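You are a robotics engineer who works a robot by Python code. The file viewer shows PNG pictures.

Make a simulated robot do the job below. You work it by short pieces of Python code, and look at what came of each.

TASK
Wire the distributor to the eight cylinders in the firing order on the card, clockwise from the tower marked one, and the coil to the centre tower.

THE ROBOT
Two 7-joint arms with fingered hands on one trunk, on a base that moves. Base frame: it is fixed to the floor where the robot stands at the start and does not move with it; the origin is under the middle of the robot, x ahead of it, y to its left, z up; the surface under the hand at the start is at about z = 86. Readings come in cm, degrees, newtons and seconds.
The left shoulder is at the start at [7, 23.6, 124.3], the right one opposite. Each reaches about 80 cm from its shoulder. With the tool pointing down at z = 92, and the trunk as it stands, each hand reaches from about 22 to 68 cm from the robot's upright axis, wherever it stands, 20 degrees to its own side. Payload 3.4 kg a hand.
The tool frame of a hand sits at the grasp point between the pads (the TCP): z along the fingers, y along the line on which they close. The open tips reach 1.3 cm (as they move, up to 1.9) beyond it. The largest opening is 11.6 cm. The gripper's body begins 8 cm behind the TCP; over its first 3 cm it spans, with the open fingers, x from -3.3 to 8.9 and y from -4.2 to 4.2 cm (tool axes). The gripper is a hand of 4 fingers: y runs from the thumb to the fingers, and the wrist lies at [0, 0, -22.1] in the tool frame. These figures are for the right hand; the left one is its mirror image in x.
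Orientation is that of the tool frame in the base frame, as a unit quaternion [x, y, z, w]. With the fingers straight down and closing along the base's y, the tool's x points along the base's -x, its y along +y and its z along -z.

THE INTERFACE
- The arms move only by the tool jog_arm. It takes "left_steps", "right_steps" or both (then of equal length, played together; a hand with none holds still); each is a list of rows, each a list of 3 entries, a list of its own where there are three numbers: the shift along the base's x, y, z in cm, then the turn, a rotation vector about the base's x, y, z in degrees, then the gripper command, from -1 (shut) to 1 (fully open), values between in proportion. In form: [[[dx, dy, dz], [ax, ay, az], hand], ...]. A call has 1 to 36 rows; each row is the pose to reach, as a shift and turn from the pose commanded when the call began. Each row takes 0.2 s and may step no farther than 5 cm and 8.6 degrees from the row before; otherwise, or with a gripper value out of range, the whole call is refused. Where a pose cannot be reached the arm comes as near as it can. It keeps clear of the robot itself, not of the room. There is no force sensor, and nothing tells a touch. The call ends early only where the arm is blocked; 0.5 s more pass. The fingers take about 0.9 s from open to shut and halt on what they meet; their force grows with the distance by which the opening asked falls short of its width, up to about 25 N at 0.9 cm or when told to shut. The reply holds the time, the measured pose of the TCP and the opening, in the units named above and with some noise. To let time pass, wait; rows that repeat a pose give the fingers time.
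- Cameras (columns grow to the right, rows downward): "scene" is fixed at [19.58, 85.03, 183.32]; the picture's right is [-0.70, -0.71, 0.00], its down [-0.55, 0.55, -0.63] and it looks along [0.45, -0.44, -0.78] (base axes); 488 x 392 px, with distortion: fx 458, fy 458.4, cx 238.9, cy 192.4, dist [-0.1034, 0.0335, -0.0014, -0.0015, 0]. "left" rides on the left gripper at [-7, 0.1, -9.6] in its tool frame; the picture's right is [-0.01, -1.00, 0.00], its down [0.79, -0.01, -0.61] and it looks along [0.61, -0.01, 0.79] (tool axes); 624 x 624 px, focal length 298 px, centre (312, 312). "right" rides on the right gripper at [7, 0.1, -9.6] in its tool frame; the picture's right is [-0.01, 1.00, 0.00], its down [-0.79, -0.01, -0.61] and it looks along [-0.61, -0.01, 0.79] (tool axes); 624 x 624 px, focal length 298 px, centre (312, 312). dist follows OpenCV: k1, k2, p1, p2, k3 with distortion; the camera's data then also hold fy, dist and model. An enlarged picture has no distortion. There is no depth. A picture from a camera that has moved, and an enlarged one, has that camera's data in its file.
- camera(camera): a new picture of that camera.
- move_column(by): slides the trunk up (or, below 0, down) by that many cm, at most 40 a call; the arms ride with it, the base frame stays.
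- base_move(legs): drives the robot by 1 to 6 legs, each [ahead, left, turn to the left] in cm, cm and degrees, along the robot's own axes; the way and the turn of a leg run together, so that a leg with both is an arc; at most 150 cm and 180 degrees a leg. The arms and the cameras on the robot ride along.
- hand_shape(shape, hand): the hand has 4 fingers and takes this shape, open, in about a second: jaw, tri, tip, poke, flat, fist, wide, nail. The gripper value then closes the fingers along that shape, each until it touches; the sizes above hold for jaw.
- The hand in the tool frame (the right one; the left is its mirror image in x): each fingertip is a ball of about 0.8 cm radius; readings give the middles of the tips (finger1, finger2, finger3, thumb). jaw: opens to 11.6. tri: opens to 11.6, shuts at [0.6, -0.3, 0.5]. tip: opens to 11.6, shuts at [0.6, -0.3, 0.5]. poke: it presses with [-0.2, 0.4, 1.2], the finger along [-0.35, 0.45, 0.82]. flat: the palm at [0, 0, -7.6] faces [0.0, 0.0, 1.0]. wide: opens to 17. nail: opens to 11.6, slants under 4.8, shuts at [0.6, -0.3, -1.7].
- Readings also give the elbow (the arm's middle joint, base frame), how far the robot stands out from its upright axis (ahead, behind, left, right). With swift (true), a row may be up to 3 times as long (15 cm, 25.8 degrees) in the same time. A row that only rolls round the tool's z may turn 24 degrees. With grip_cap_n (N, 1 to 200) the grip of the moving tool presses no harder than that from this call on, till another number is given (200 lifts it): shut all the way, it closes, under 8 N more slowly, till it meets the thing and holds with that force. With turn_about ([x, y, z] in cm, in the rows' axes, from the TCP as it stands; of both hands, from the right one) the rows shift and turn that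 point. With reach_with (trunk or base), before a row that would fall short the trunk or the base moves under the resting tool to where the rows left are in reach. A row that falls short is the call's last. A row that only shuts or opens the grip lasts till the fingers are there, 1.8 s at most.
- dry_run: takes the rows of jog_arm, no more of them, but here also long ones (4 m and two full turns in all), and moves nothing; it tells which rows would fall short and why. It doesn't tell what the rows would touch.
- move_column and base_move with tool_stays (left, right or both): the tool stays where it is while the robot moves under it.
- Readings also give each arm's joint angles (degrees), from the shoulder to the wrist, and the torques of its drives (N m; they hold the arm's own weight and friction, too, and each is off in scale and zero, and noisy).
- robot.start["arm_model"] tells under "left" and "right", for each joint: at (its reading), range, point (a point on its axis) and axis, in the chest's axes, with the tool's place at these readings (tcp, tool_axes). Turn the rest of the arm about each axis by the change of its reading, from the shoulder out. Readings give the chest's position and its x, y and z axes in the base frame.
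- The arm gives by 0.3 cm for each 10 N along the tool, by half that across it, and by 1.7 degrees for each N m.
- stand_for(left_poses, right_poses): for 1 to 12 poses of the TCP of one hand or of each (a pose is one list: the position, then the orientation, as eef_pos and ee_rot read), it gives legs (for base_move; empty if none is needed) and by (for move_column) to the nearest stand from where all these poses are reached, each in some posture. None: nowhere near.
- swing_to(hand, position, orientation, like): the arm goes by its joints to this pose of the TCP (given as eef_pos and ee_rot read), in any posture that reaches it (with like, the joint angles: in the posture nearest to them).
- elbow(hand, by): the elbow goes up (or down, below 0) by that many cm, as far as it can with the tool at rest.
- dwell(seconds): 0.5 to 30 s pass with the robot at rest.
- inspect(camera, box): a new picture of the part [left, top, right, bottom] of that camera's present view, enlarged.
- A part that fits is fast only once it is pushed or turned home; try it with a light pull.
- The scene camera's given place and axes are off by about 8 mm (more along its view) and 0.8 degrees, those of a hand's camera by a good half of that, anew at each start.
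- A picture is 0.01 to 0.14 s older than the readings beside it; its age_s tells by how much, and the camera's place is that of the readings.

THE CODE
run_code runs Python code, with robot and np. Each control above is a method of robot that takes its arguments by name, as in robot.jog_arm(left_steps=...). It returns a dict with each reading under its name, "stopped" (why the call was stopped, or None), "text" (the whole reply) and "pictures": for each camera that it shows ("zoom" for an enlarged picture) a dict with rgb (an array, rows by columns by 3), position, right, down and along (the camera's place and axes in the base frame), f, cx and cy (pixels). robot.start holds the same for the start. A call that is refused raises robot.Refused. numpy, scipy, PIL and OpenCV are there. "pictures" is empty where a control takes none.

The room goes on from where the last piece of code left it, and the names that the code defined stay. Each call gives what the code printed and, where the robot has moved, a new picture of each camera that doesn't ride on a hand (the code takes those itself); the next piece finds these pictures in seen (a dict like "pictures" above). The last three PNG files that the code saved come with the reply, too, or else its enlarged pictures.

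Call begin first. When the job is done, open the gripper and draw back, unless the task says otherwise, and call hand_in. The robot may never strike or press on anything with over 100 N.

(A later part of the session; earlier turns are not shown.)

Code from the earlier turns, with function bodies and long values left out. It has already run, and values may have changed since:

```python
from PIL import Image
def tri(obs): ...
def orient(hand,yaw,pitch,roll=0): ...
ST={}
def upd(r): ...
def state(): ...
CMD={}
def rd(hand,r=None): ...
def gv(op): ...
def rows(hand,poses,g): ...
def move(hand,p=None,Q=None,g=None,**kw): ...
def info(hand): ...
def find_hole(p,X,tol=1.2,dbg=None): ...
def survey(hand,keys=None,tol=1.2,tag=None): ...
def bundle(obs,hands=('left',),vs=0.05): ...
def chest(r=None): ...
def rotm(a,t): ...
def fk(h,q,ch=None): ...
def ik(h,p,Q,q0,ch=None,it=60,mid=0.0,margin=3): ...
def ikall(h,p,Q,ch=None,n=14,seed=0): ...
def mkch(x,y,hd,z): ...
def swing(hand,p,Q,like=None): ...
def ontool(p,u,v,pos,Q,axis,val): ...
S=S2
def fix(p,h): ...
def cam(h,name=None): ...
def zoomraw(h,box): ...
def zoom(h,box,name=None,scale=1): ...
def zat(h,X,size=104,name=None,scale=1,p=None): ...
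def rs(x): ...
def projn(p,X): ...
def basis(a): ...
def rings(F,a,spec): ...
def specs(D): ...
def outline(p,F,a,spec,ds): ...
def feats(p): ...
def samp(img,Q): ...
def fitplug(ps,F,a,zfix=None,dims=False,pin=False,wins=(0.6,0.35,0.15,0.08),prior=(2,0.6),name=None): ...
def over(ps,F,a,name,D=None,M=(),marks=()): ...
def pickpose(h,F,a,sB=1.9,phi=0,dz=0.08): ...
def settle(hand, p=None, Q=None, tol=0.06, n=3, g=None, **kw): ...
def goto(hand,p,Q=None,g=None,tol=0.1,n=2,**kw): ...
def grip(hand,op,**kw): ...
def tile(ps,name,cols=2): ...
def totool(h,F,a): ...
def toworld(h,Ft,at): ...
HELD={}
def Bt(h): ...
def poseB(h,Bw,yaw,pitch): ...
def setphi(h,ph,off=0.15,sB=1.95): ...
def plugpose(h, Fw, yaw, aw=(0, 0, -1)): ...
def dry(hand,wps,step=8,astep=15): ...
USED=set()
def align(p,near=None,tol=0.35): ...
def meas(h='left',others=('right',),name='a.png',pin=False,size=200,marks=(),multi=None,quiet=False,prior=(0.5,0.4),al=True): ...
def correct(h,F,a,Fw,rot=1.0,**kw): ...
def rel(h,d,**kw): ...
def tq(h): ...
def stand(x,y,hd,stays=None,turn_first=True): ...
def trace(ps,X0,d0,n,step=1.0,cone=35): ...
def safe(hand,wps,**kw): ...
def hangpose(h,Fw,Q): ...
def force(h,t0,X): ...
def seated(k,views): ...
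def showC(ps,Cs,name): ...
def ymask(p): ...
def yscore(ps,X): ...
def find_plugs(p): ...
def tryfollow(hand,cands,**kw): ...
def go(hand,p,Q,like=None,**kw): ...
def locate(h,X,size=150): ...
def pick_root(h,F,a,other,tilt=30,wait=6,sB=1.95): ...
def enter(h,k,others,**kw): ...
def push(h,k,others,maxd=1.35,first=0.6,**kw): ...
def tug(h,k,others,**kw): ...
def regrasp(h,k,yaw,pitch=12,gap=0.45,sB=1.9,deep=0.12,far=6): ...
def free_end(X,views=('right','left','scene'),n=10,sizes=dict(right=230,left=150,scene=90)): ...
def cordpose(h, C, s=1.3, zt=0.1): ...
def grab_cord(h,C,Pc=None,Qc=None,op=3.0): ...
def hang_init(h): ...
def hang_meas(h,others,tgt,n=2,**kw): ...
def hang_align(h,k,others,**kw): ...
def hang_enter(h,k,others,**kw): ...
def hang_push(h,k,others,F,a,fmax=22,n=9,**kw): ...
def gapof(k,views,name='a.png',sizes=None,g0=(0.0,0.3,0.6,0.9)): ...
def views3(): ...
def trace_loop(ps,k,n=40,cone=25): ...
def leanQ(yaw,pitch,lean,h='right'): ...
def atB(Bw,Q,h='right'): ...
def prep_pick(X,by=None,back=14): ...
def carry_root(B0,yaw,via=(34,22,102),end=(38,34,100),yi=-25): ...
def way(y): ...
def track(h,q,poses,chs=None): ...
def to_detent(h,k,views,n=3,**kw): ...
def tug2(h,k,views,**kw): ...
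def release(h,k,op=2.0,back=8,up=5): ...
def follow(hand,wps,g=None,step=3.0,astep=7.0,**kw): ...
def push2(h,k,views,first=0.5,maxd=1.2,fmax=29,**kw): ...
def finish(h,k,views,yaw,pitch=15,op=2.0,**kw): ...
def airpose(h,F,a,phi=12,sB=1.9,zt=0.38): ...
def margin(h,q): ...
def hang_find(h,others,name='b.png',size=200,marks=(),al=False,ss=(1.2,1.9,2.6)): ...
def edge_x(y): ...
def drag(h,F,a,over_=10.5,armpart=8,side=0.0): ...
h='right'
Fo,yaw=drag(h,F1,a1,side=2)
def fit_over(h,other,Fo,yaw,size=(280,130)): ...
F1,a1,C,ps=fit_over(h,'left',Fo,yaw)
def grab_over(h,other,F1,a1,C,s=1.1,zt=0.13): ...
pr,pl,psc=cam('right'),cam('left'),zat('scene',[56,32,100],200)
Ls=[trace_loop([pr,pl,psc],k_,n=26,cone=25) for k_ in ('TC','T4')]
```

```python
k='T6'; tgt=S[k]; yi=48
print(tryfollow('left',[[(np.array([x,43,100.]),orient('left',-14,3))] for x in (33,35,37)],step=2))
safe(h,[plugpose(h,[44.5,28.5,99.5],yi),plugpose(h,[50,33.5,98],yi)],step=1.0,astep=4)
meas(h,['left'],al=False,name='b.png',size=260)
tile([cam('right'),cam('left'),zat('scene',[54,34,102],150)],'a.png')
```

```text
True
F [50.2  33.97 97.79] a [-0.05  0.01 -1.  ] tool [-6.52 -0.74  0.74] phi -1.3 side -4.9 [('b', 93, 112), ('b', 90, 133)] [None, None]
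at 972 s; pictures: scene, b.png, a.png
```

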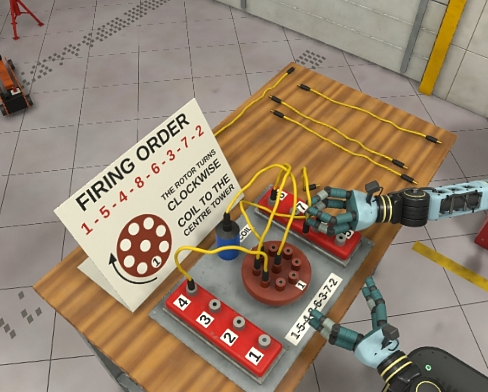

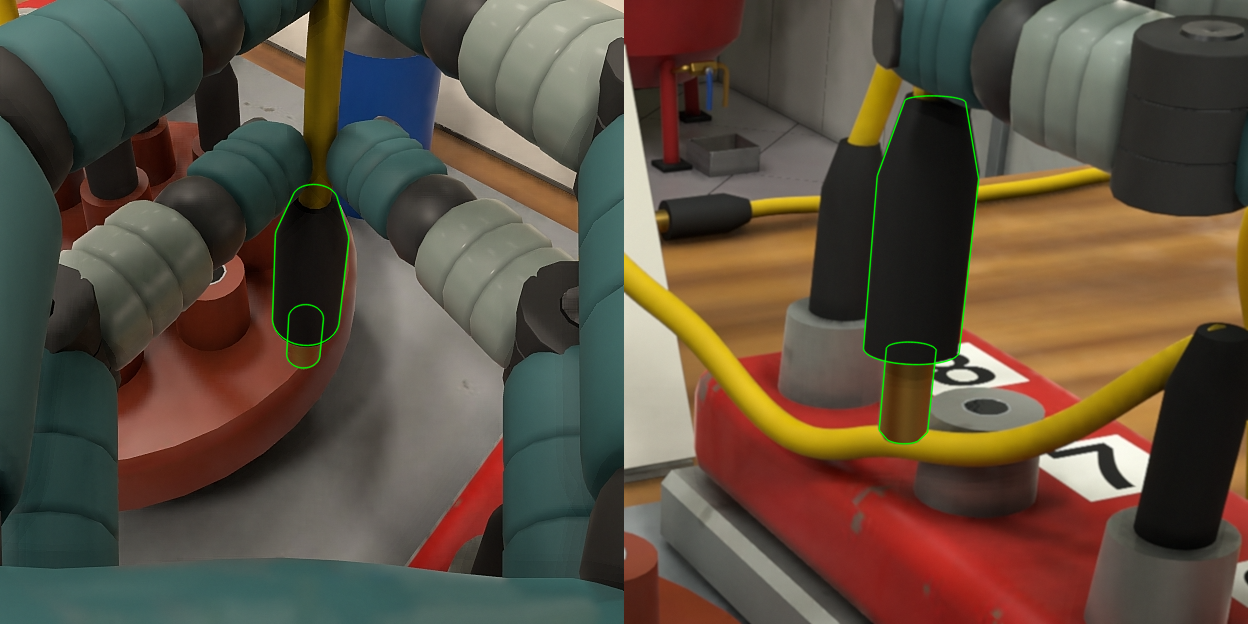

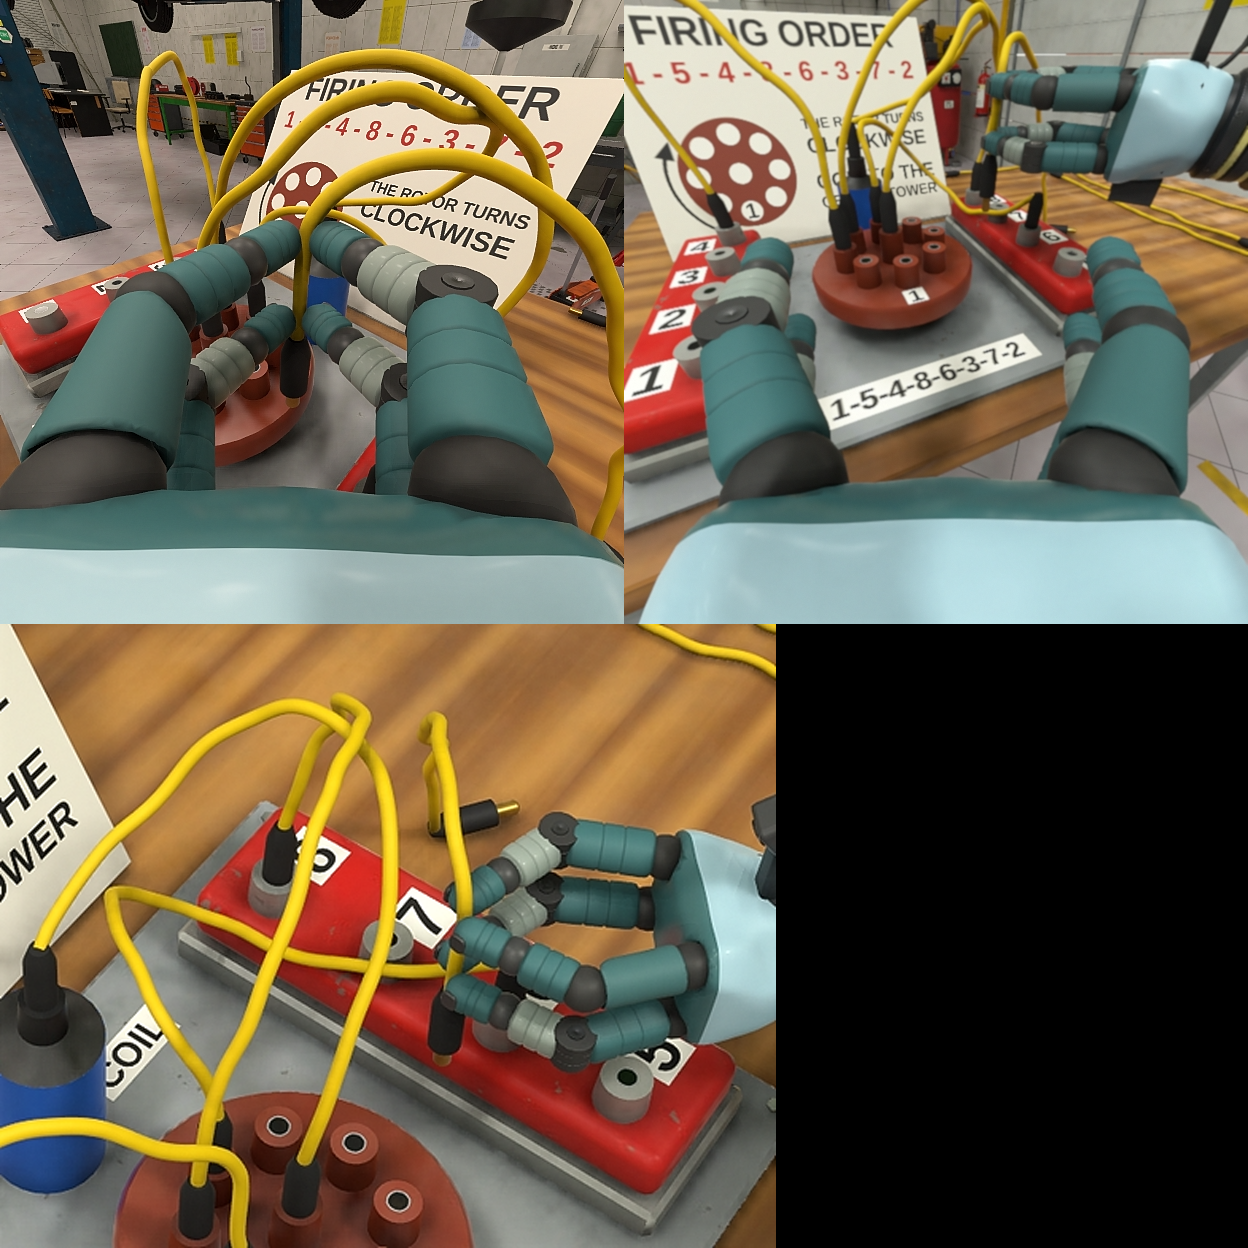

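```python
safe(h,[plugpose(h,[53,37.3,97.4],yi),plugpose(h,tgt+[0,0,2.4],yi)],step=0.8,astep=3); info(h)
meas(h,['left'],marks=[tgt],size=240,name='b.png'); print(ST['r'][h+'_fingertips'])
tile([cam('right'),cam('left'),zat('scene',[54,36,102],130)],'a.png')
```

```text
right [53.29, 40.0, 103.64] [0.626, 0.312, 0.664, -0.265] open 0.0 J [34.0, -8.4, -46.8, 65.4, -38.8, -6.9, 142.9] elb [19.84, -0.69, 103.31] base [-6.17, 13.1, 8.0] chest [-5.98, 13.4, 124.3]
F [53.63 40.81 96.99] a [ 0.    0.02 -1.  ] tool [-6.62 -0.83  0.69] phi -0.4 side -5.3 [('b', 73, 112), ('b', 94, 132)] [(2, [-0.04, -0.1]), (2, [-0.08, -0.0])]
[[1.82, 1.03, 0.6], [-1.94, 0.61, 0.6], [-1.89, -1.19, 0.49], [1.87, -0.89, 0.63]]
at 976 s; pictures: scene, b.png, a.png
```

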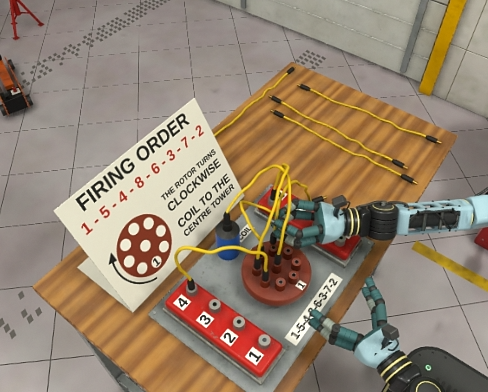

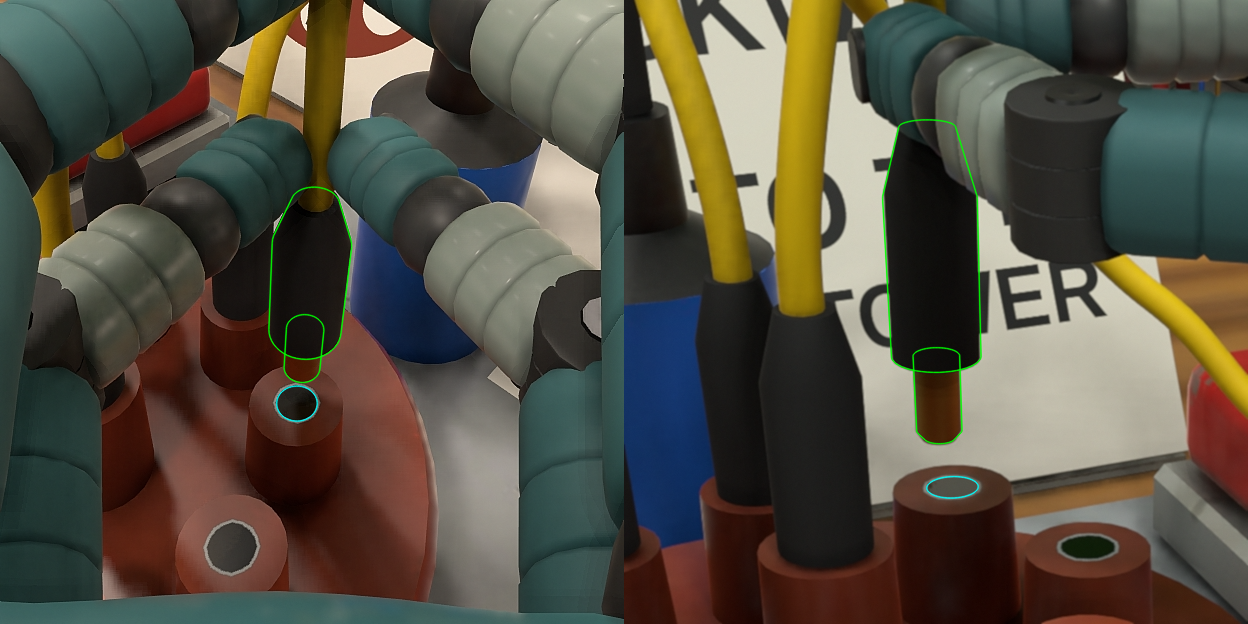

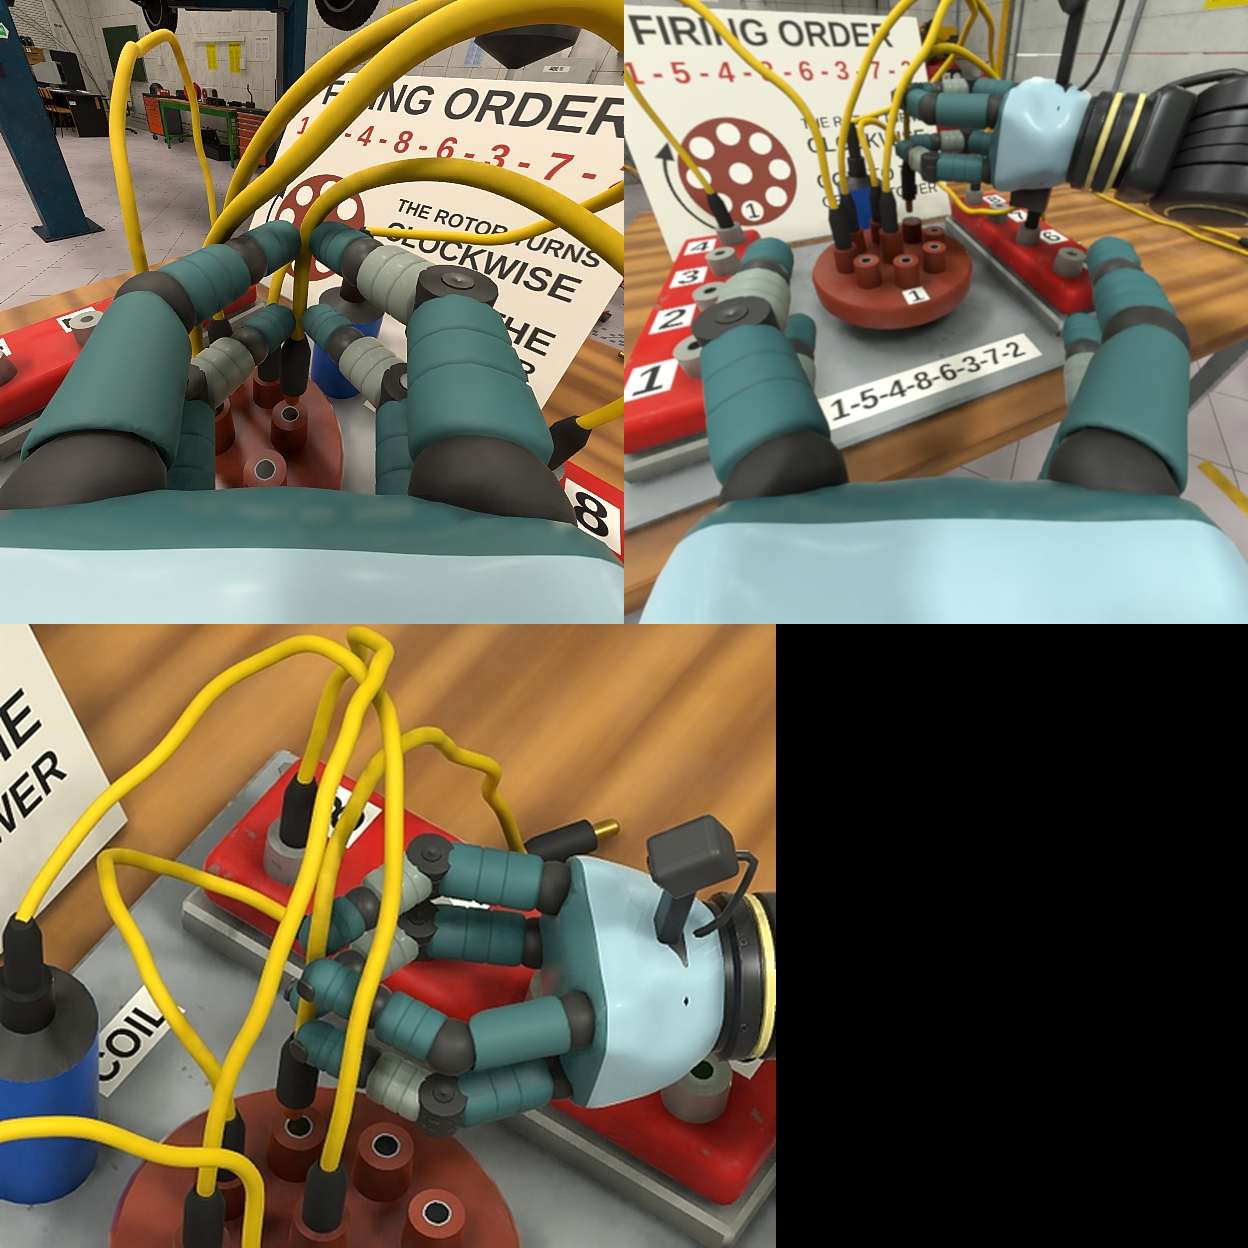

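```python
enter(h,k,['left'],size=240)
g=to_detent(h,k,['left']); ST['g0']=g
tile([np.array(Image.open('a.png')),cam('left')],'a.png')
```

```text
tip err [ 0.03 -0.1   0.44] a [ 0.   -0.01 -1.  ]
face err [-0.05  0.03  1.06] a [ 0.01 -0.02 -1.  ] force [-0.14  0.32 -2.75] defl [ 0.11 -0.01 -0.22]
gap 0.71 [('b', 93, 129)] [-1.79  0.62 -5.58]
gap 0.58 [('b', 90, 129)] [-1.14  0.7  -7.13]
at 981 s; pictures: scene, a.png
```

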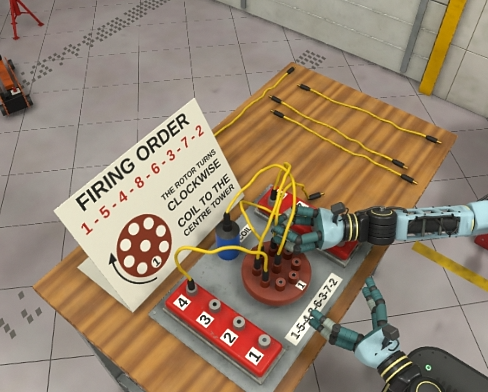

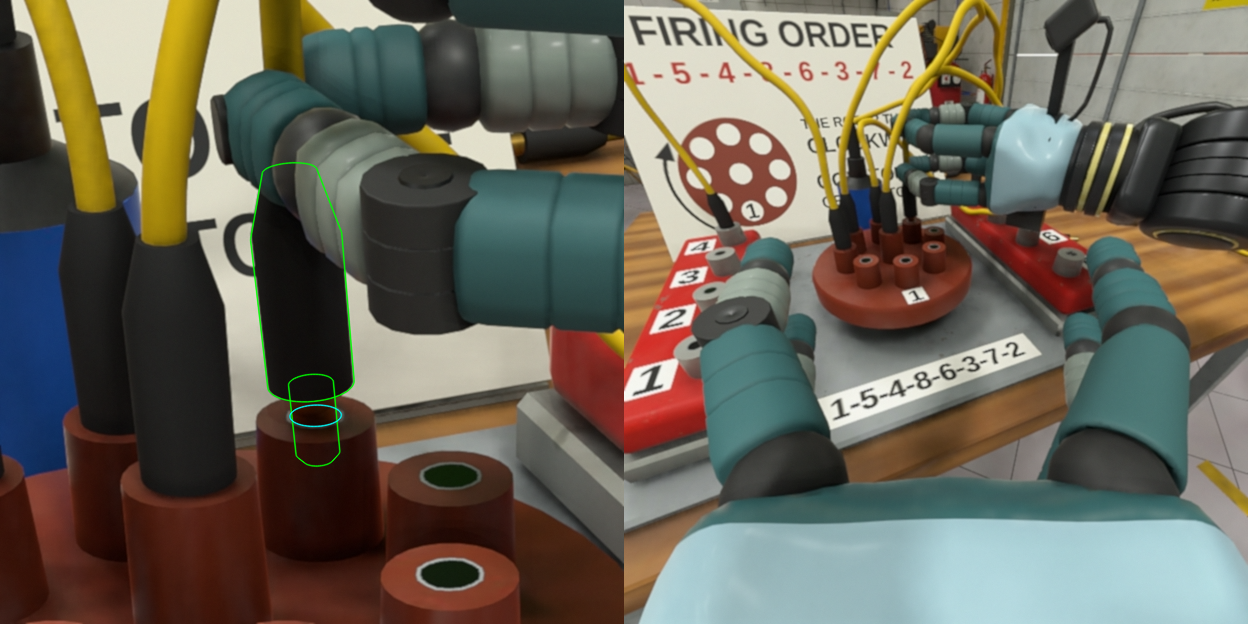

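```python
print(tryfollow('left',[[(np.array([x,43,94.]),orient('left',-14,2))] for x in (32,33.5)],step=2))
rel(h,[0,0,0.25]); grip(h,2.2)
regrasp(h,k,52,pitch=12,far=0,gap=g,deep=0.18)
ok=push2(h,k,['left']); i1=np.array(Image.open('a.png'))
print(ok,tug2(h,k,['left'])); tile([i1,np.array(Image.open('a.png'))],'a.png')
```

```text
True
right [53.5, 40.78, 99.13] [0.7, 0.341, 0.565, -0.274] open 2.38 J [50.4, -1.7, -69.5, 60.8, -8.9, -15.2, 146.2] elb [24.73, -2.22, 107.7] base [-6.17, 13.1, 8.0] chest [-5.86, 13.3, 124.2]
[[1.85, 0.62, 0.67], [-1.89, 1.23, 0.43], [-1.95, -1.42, 0.26], [1.94, -0.49, 0.52]] [-0.45  0.02 -1.1 ]
gap 0.55 [('b', 77, 140)] force [ -1.29   1.45 -10.92] defl [ 0.11  0.06 -0.36] down 0.12
gap 0.51 [('b', 80, 140)] force [ -3.16   1.99 -16.36] defl [ 0.1   0.09 -0.59] down 0.19
gap 0.48 [('b', 81, 140)] force [ -4.29   3.08 -21.15] defl [ 0.14  0.11 -0.85] down 0.23
gap 0.41 [('b', 83, 140)] force [ -5.54   3.84 -27.26] defl [ 0.18  0.01 -1.09] down 0.29
gap 0.34 [('b', 79, 139)] force [ -7.14   4.93 -32.91] defl [ 0.21  0.12 -1.24] down 0.44
tug: gap 0.38 force [-0.12 -0.93  1.85]
False False
at 995 s; pictures: scene, a.png
```

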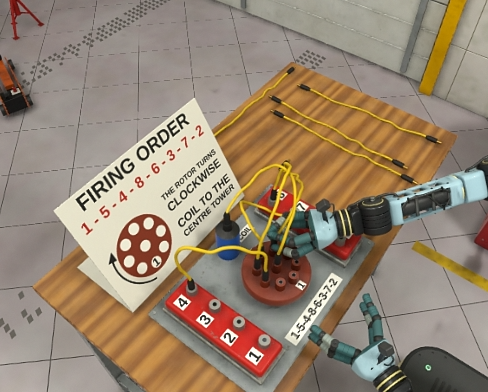

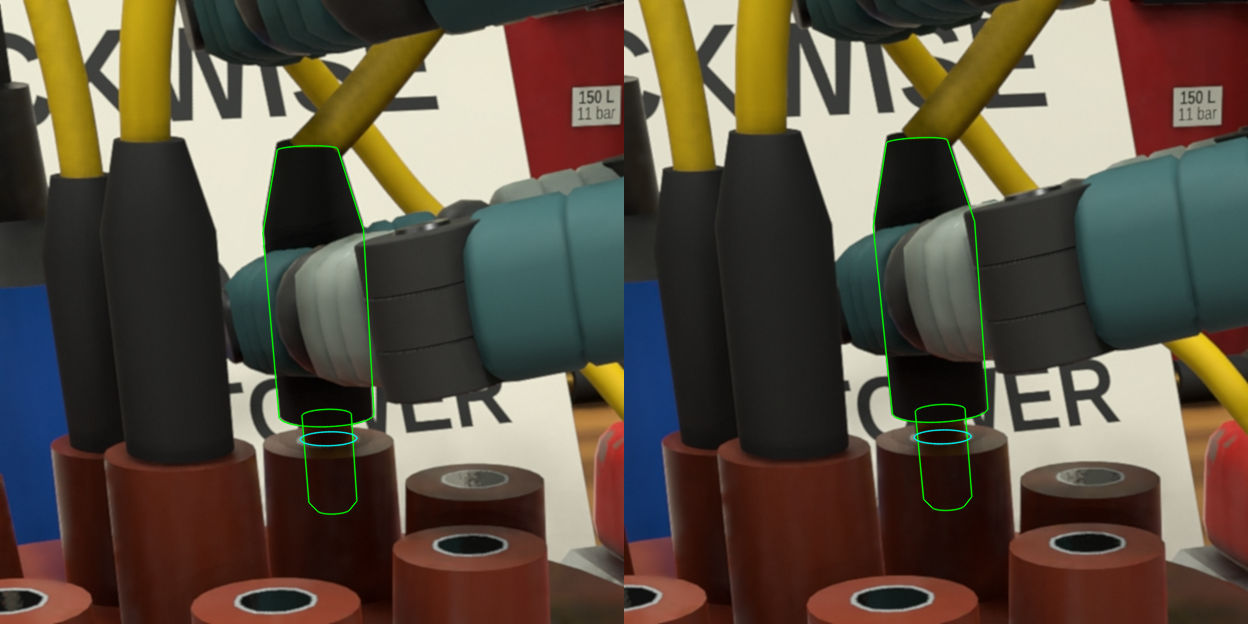

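```python
tile([cam('left'),zat('left',[46,30,96],150),zat('scene',[50,31,98],110),cam('right')],'a.png'); info(h)
```

```text
right [53.39, 40.76, 98.9] [0.698, 0.341, 0.566, -0.275] open 0.0 J [49.7, -2.0, -68.6, 60.3, -8.8, -14.7, 145.0] elb [24.87, -2.55, 107.43] base [-6.17, 13.1, 8.0] chest [-6.07, 13.29, 124.29]
at 995 s; pictures: a.png
```

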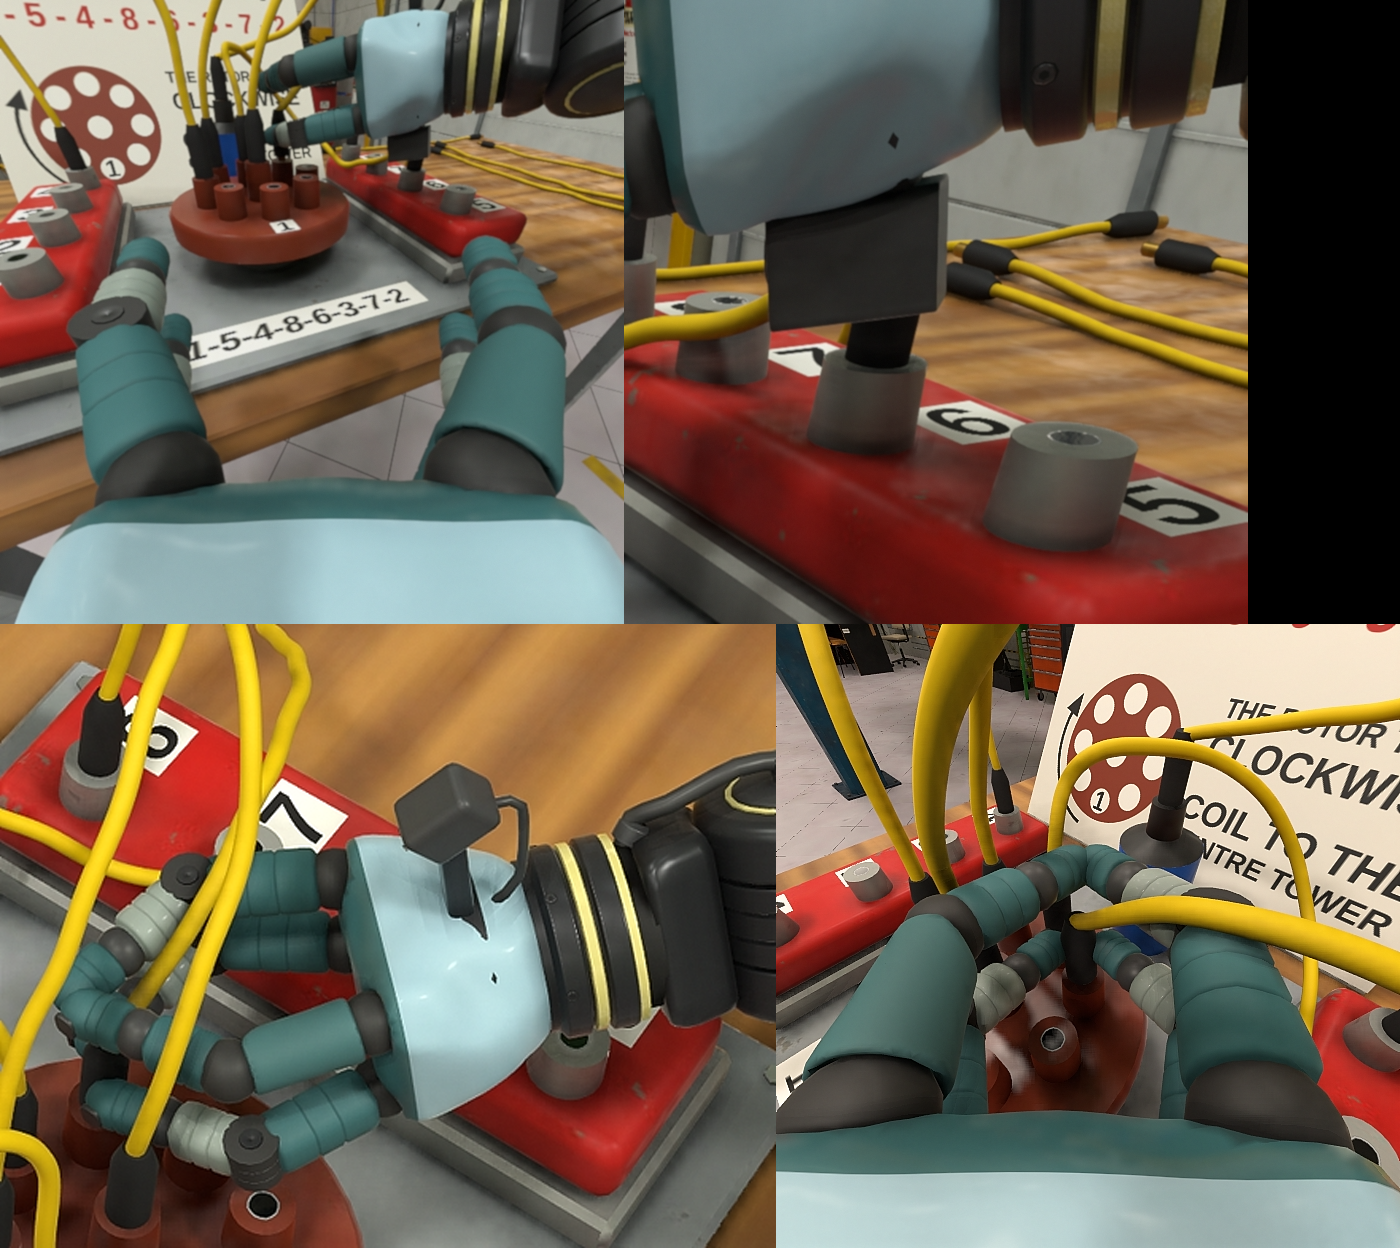

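```python
grip(h,2.2); g,q=gapof(k,['left']); print(g,q); ST['g0']=g
regrasp(h,k,52,pitch=12,far=0,gap=g,deep=0.18,sB=2.0)
ok=push2(h,k,['left'],first=0.7,fmax=42,maxd=1.75); i1=np.array(Image.open('a.png'))
print(ok,tug2(h,k,['left'])); tile([i1,np.array(Image.open('a.png'))],'a.png')
```

```text
0.4157830599965422 [('b', 74, 140)]
right [53.53, 40.83, 99.23] [0.697, 0.341, 0.567, -0.275] open 2.19 J [49.8, -2.1, -68.2, 60.4, -8.8, -14.6, 144.7] elb [24.84, -2.47, 107.47] base [-6.17, 13.1, 8.0] chest [-6.01, 13.37, 124.41]
[[1.9, 0.97, 0.75], [-1.86, 1.37, 0.51], [-1.88, -1.67, 0.53], [1.9, -0.42, 0.59]] [-1.3  -0.33 -1.08]
gap 0.43 [('b', 75, 140)] force [ -3.65   2.36 -14.62] defl [ 0.02 -0.15 -0.61] down 0.10
gap 0.36 [('b', 72, 139)] force [ -5.51   3.13 -22.57] defl [-0.05 -0.05 -0.86] down 0.15
gap -0.02 [('b', 65, 139)] force [ -4.25   2.34 -19.19] defl [-0.03 -0.14 -0.78] down 0.53
tug: gap -0.04 force [-0.82 -0.24  1.76]
True True
at 1006 s; pictures: scene, a.png
```

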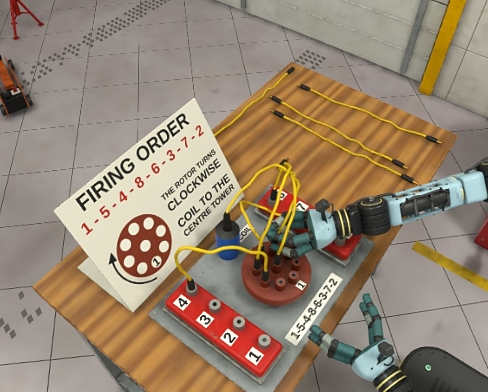

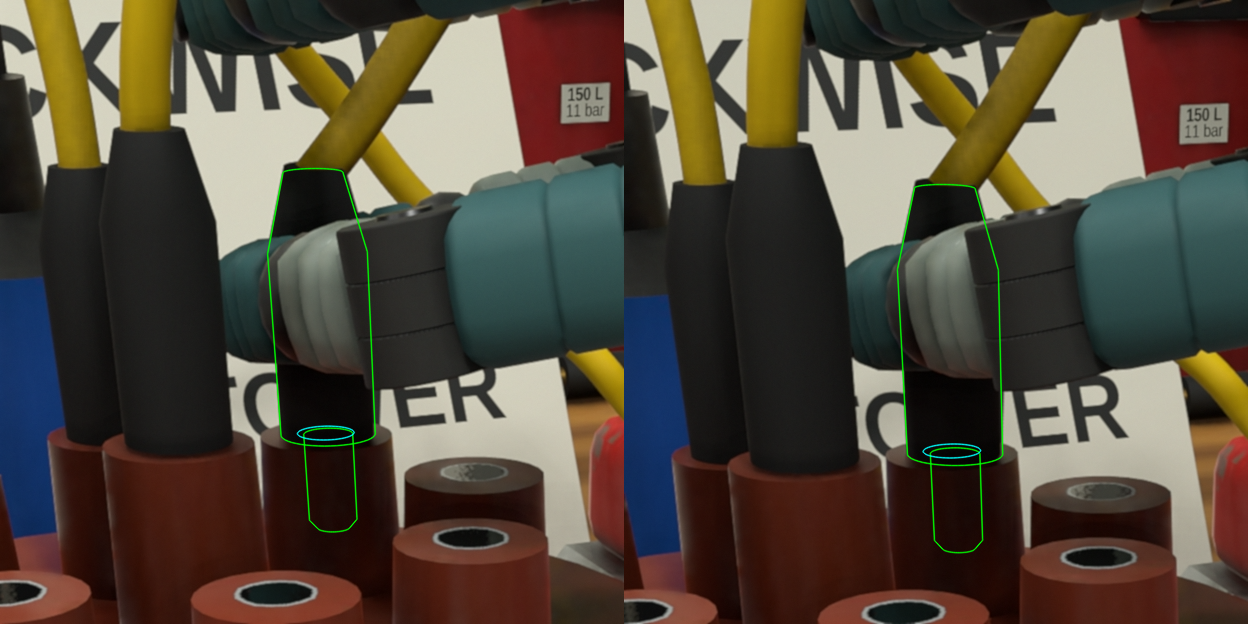

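```python
grip(h,2.4); USED.add(k); p,Q=CMD[h]; d=Q.apply([0,0,-1])
safe(h,[(p+2.5*d,Q)],step=0.6); grip(h,4.5); v1=[cam('right'),zat('scene',[54,32,100],130)]
safe(h,[(p+6*d+[0,0,0.3],Q)],step=0.8); upd(robot.dwell(seconds=0.5)); v2=[cam('right'),zat('scene',[54,32,100],130)]
tile(v1+v2,'a.png')
```

```text
at 1013 s; pictures: scene, a.png
```

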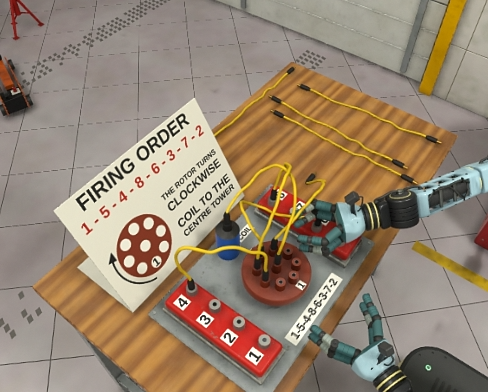

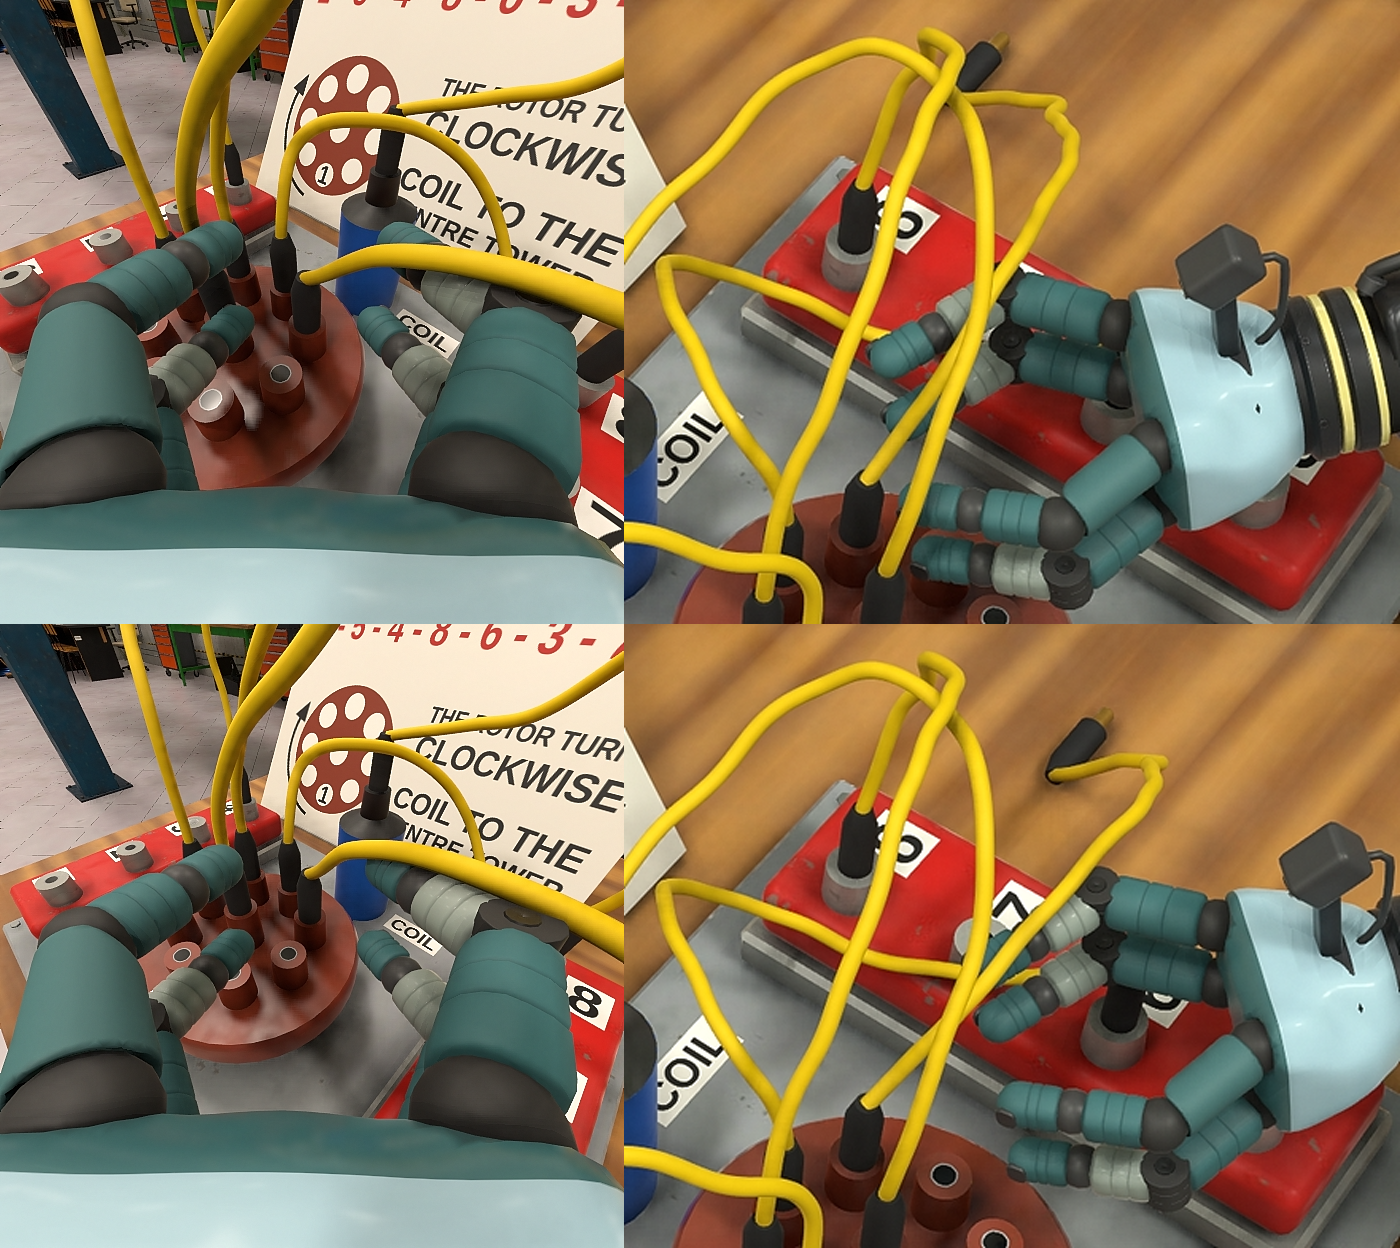

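```python
p,Q=CMD[h]
safe(h,[(p+[-4,-1,0.8],Q),(p+[-8,-4,3],Q)],step=0.8); upd(robot.dwell(seconds=1))
tile([cam('right'),cam('left'),zat('scene',[56,27,96],150)],'a.png'); info(h)
```

```text
right [41.82, 32.18, 103.52] [0.696, 0.34, 0.567, -0.279] open 4.49 J [38.5, 22.4, -69.3, 109.9, -9.0, -37.1, 143.8] elb [22.05, -14.61, 104.23] base [-6.17, 13.1, 8.0] chest [-6.02, 13.21, 124.28]
at 1017 s; pictures: scene, a.png
```

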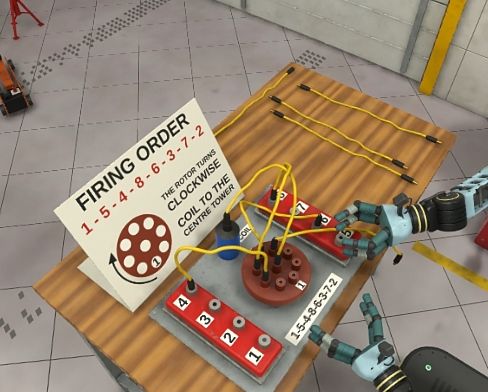

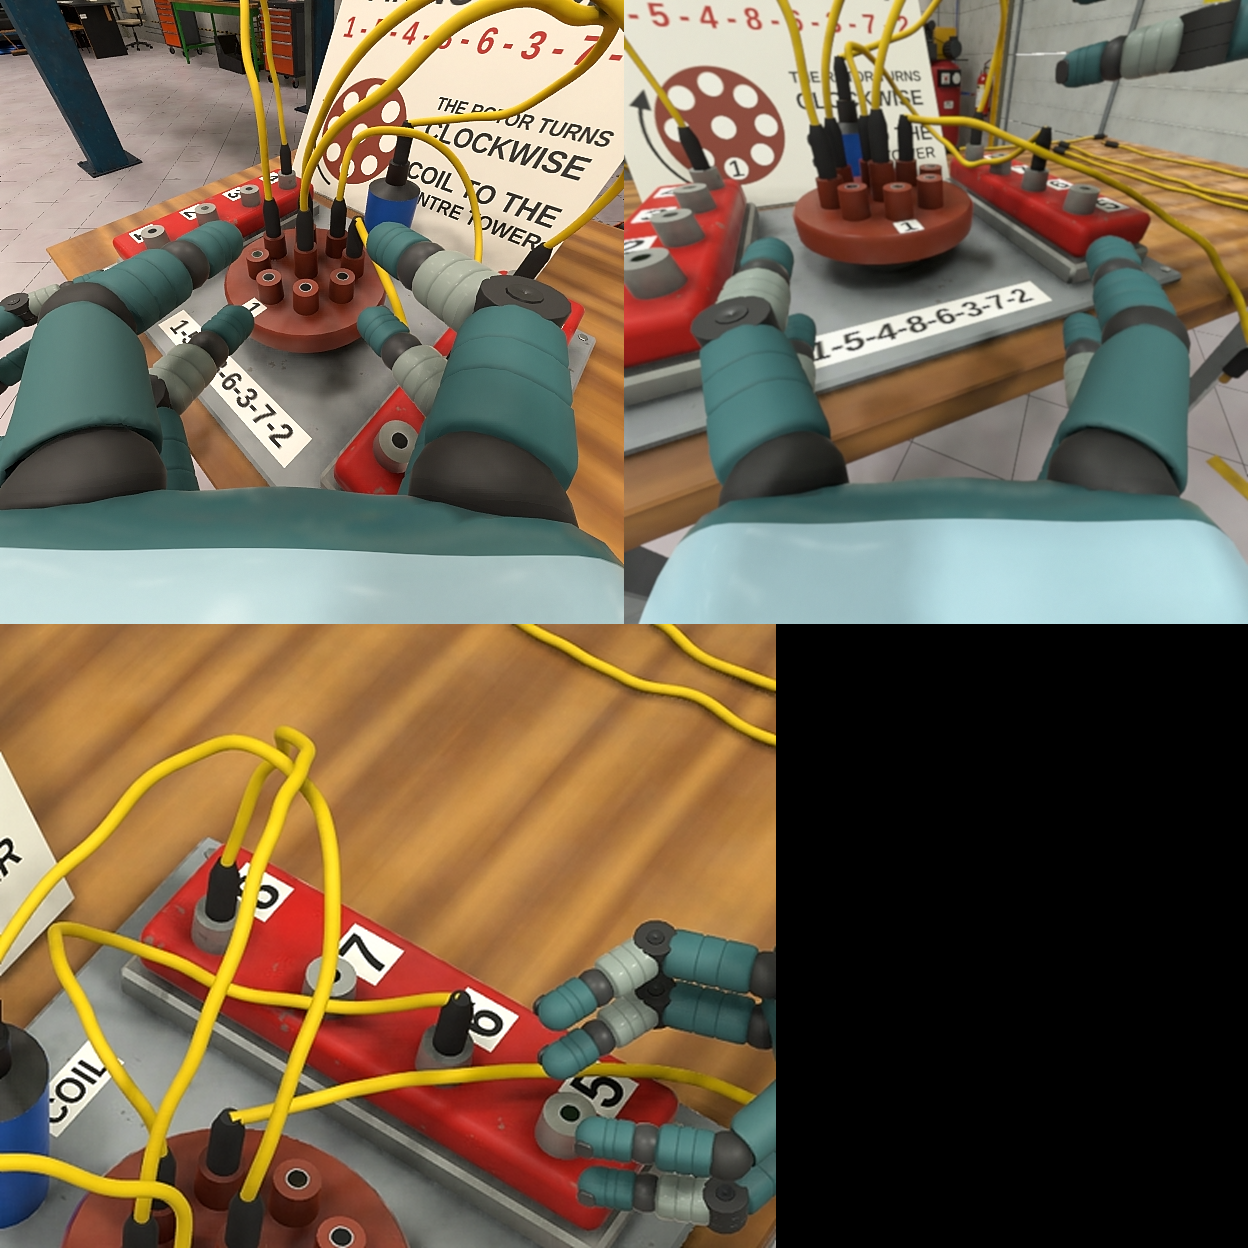

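```python
safe('left',[(np.array([32,45,102.]),orient('left',-14,8))],step=2)
stand(-19,11,8)
go('left',[28,40,100],orient('left',-70,18))
grip('right',3.0)
safe('right',[(np.array([26,13,96.]),orient('right',40,30))],step=2); info('right')
tile([cam('right'),cam('left'),zat('scene',[40,22,88],150),zat('left',S['T6']+[0,0,3],104)],'a.png')
```

```text
base [-18.9, 10.95, 7.8] L [19.58, 42.89, 101.7] R [29.26, 30.2, 103.4]
right [25.81, 12.82, 96.04] [0.813, 0.296, 0.471, -0.171] open 2.99 J [28.2, 51.0, -67.4, 132.4, -2.8, -50.6, 147.5] elb [3.73, -29.09, 107.73] base [-18.92, 10.95, 7.8] chest [-18.81, 11.25, 124.45]
at 1029 s; pictures: scene, a.png
```

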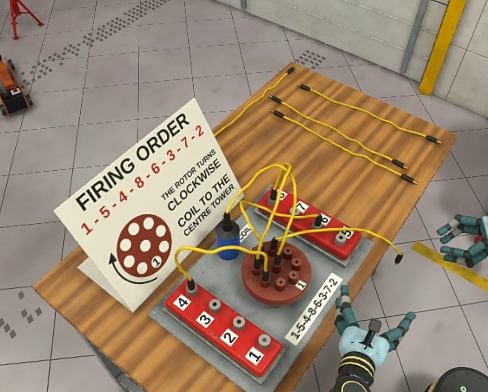

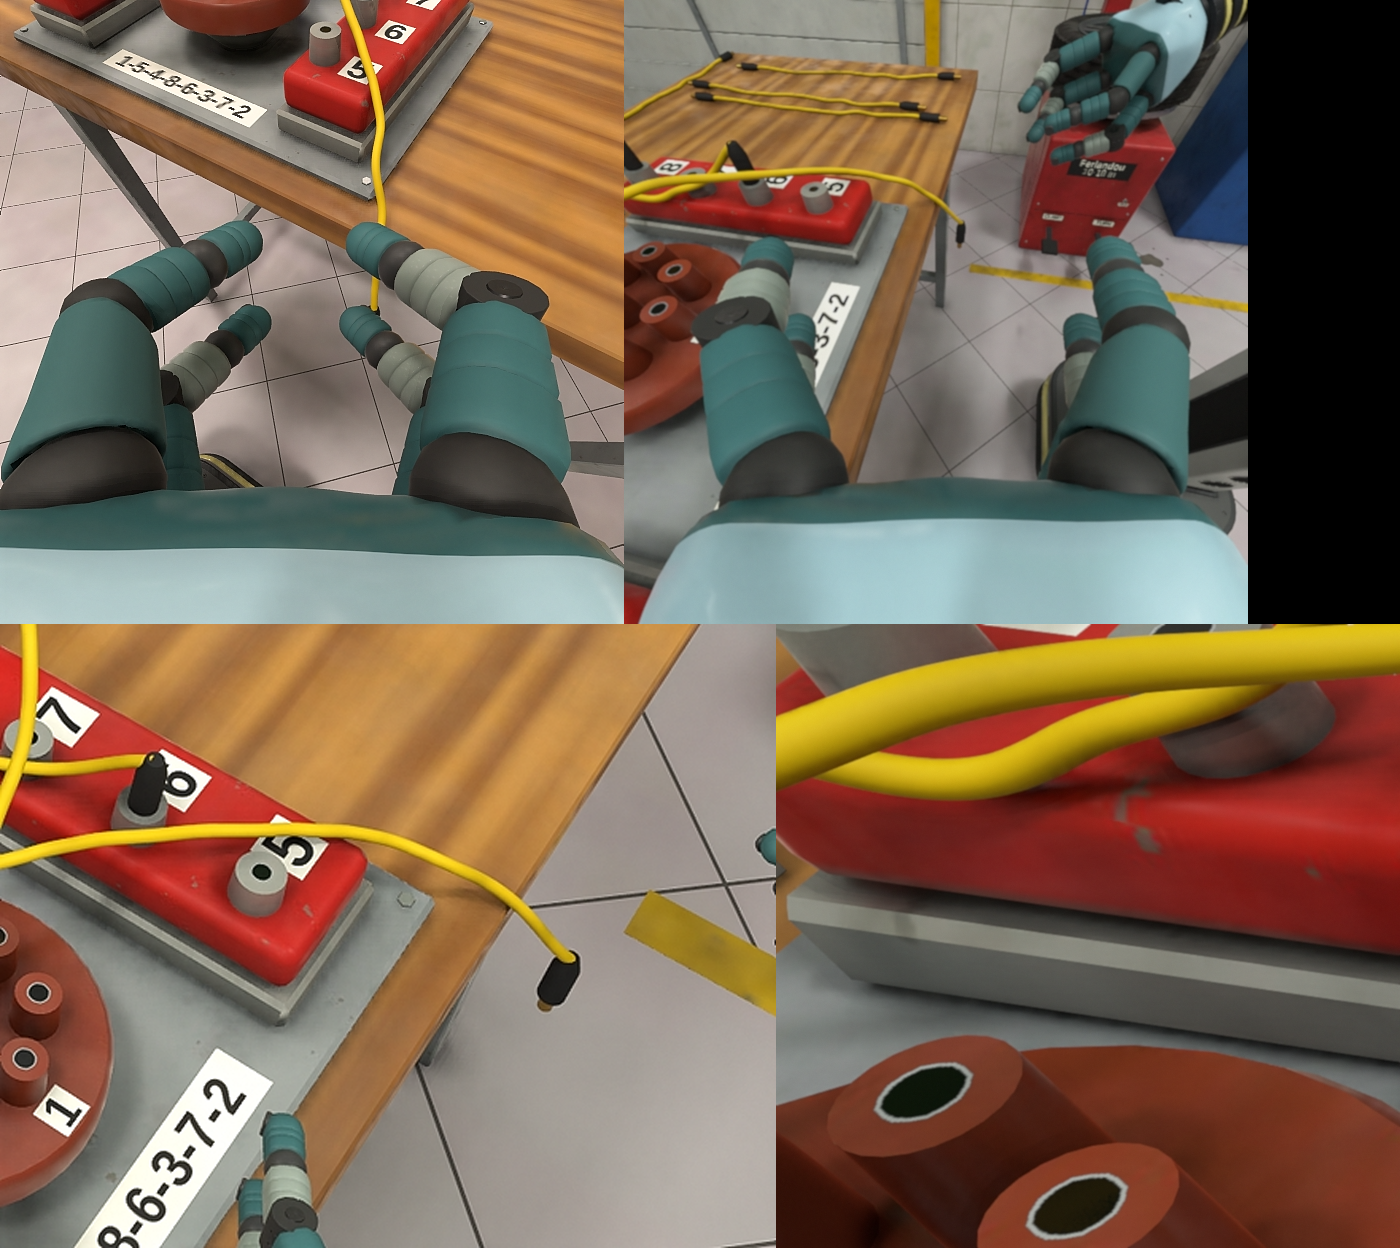

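```python
pl=cam('left'); psc=zat('scene',[40,22,88],150)
J=tri([(pl,961-624,224),(psc,572/1.592,(958-624)/1.592)]); print(J); J=J[0]
safe('right',[(J+[-6.5,-5.5,9],orient('right',45,38))],step=2)
ps=[zat('right',J+[1,1,1],280),zat('left',J+[1,1,1],130),zat('scene',J+[1,1,1],82)]
F2,a2,q=fitplug(ps,J-[0,0,3.5],[0,0,-1],wins=(0.9,0.6,0.35,0.15,0.08)); print(F2,a2,q)
C=trace(ps,F2-3.5*a2,[0.55,0.55,0.6],10); print(C.round(2)); showC(ps,[C],'a.png'); over(ps,F2,a2,'b.png')
```

```text
(array([33.94, 11.65, 81.04]), [np.float64(0.08779115201211125), np.float64(0.08779115201210629)])
[33.87 11.95 77.97] [ 0.01  0.   -1.  ] [('b', 83, 99), ('b', 100, 114), ('b', 83, 99)]
[[33.83 11.94 81.47]
 [34.33 12.45 82.17]
 [34.74 12.9  82.96]
 [35.2  13.3  83.75]
 [35.66 13.71 84.54]
 [36.13 14.11 85.33]
 [36.63 14.51 86.1 ]
 [37.19 14.96 86.8 ]
 [37.78 15.42 87.46]
 [38.23 15.96 88.16]
 [38.51 16.6  88.88]]
at 1031 s; pictures: scene, a.png
```

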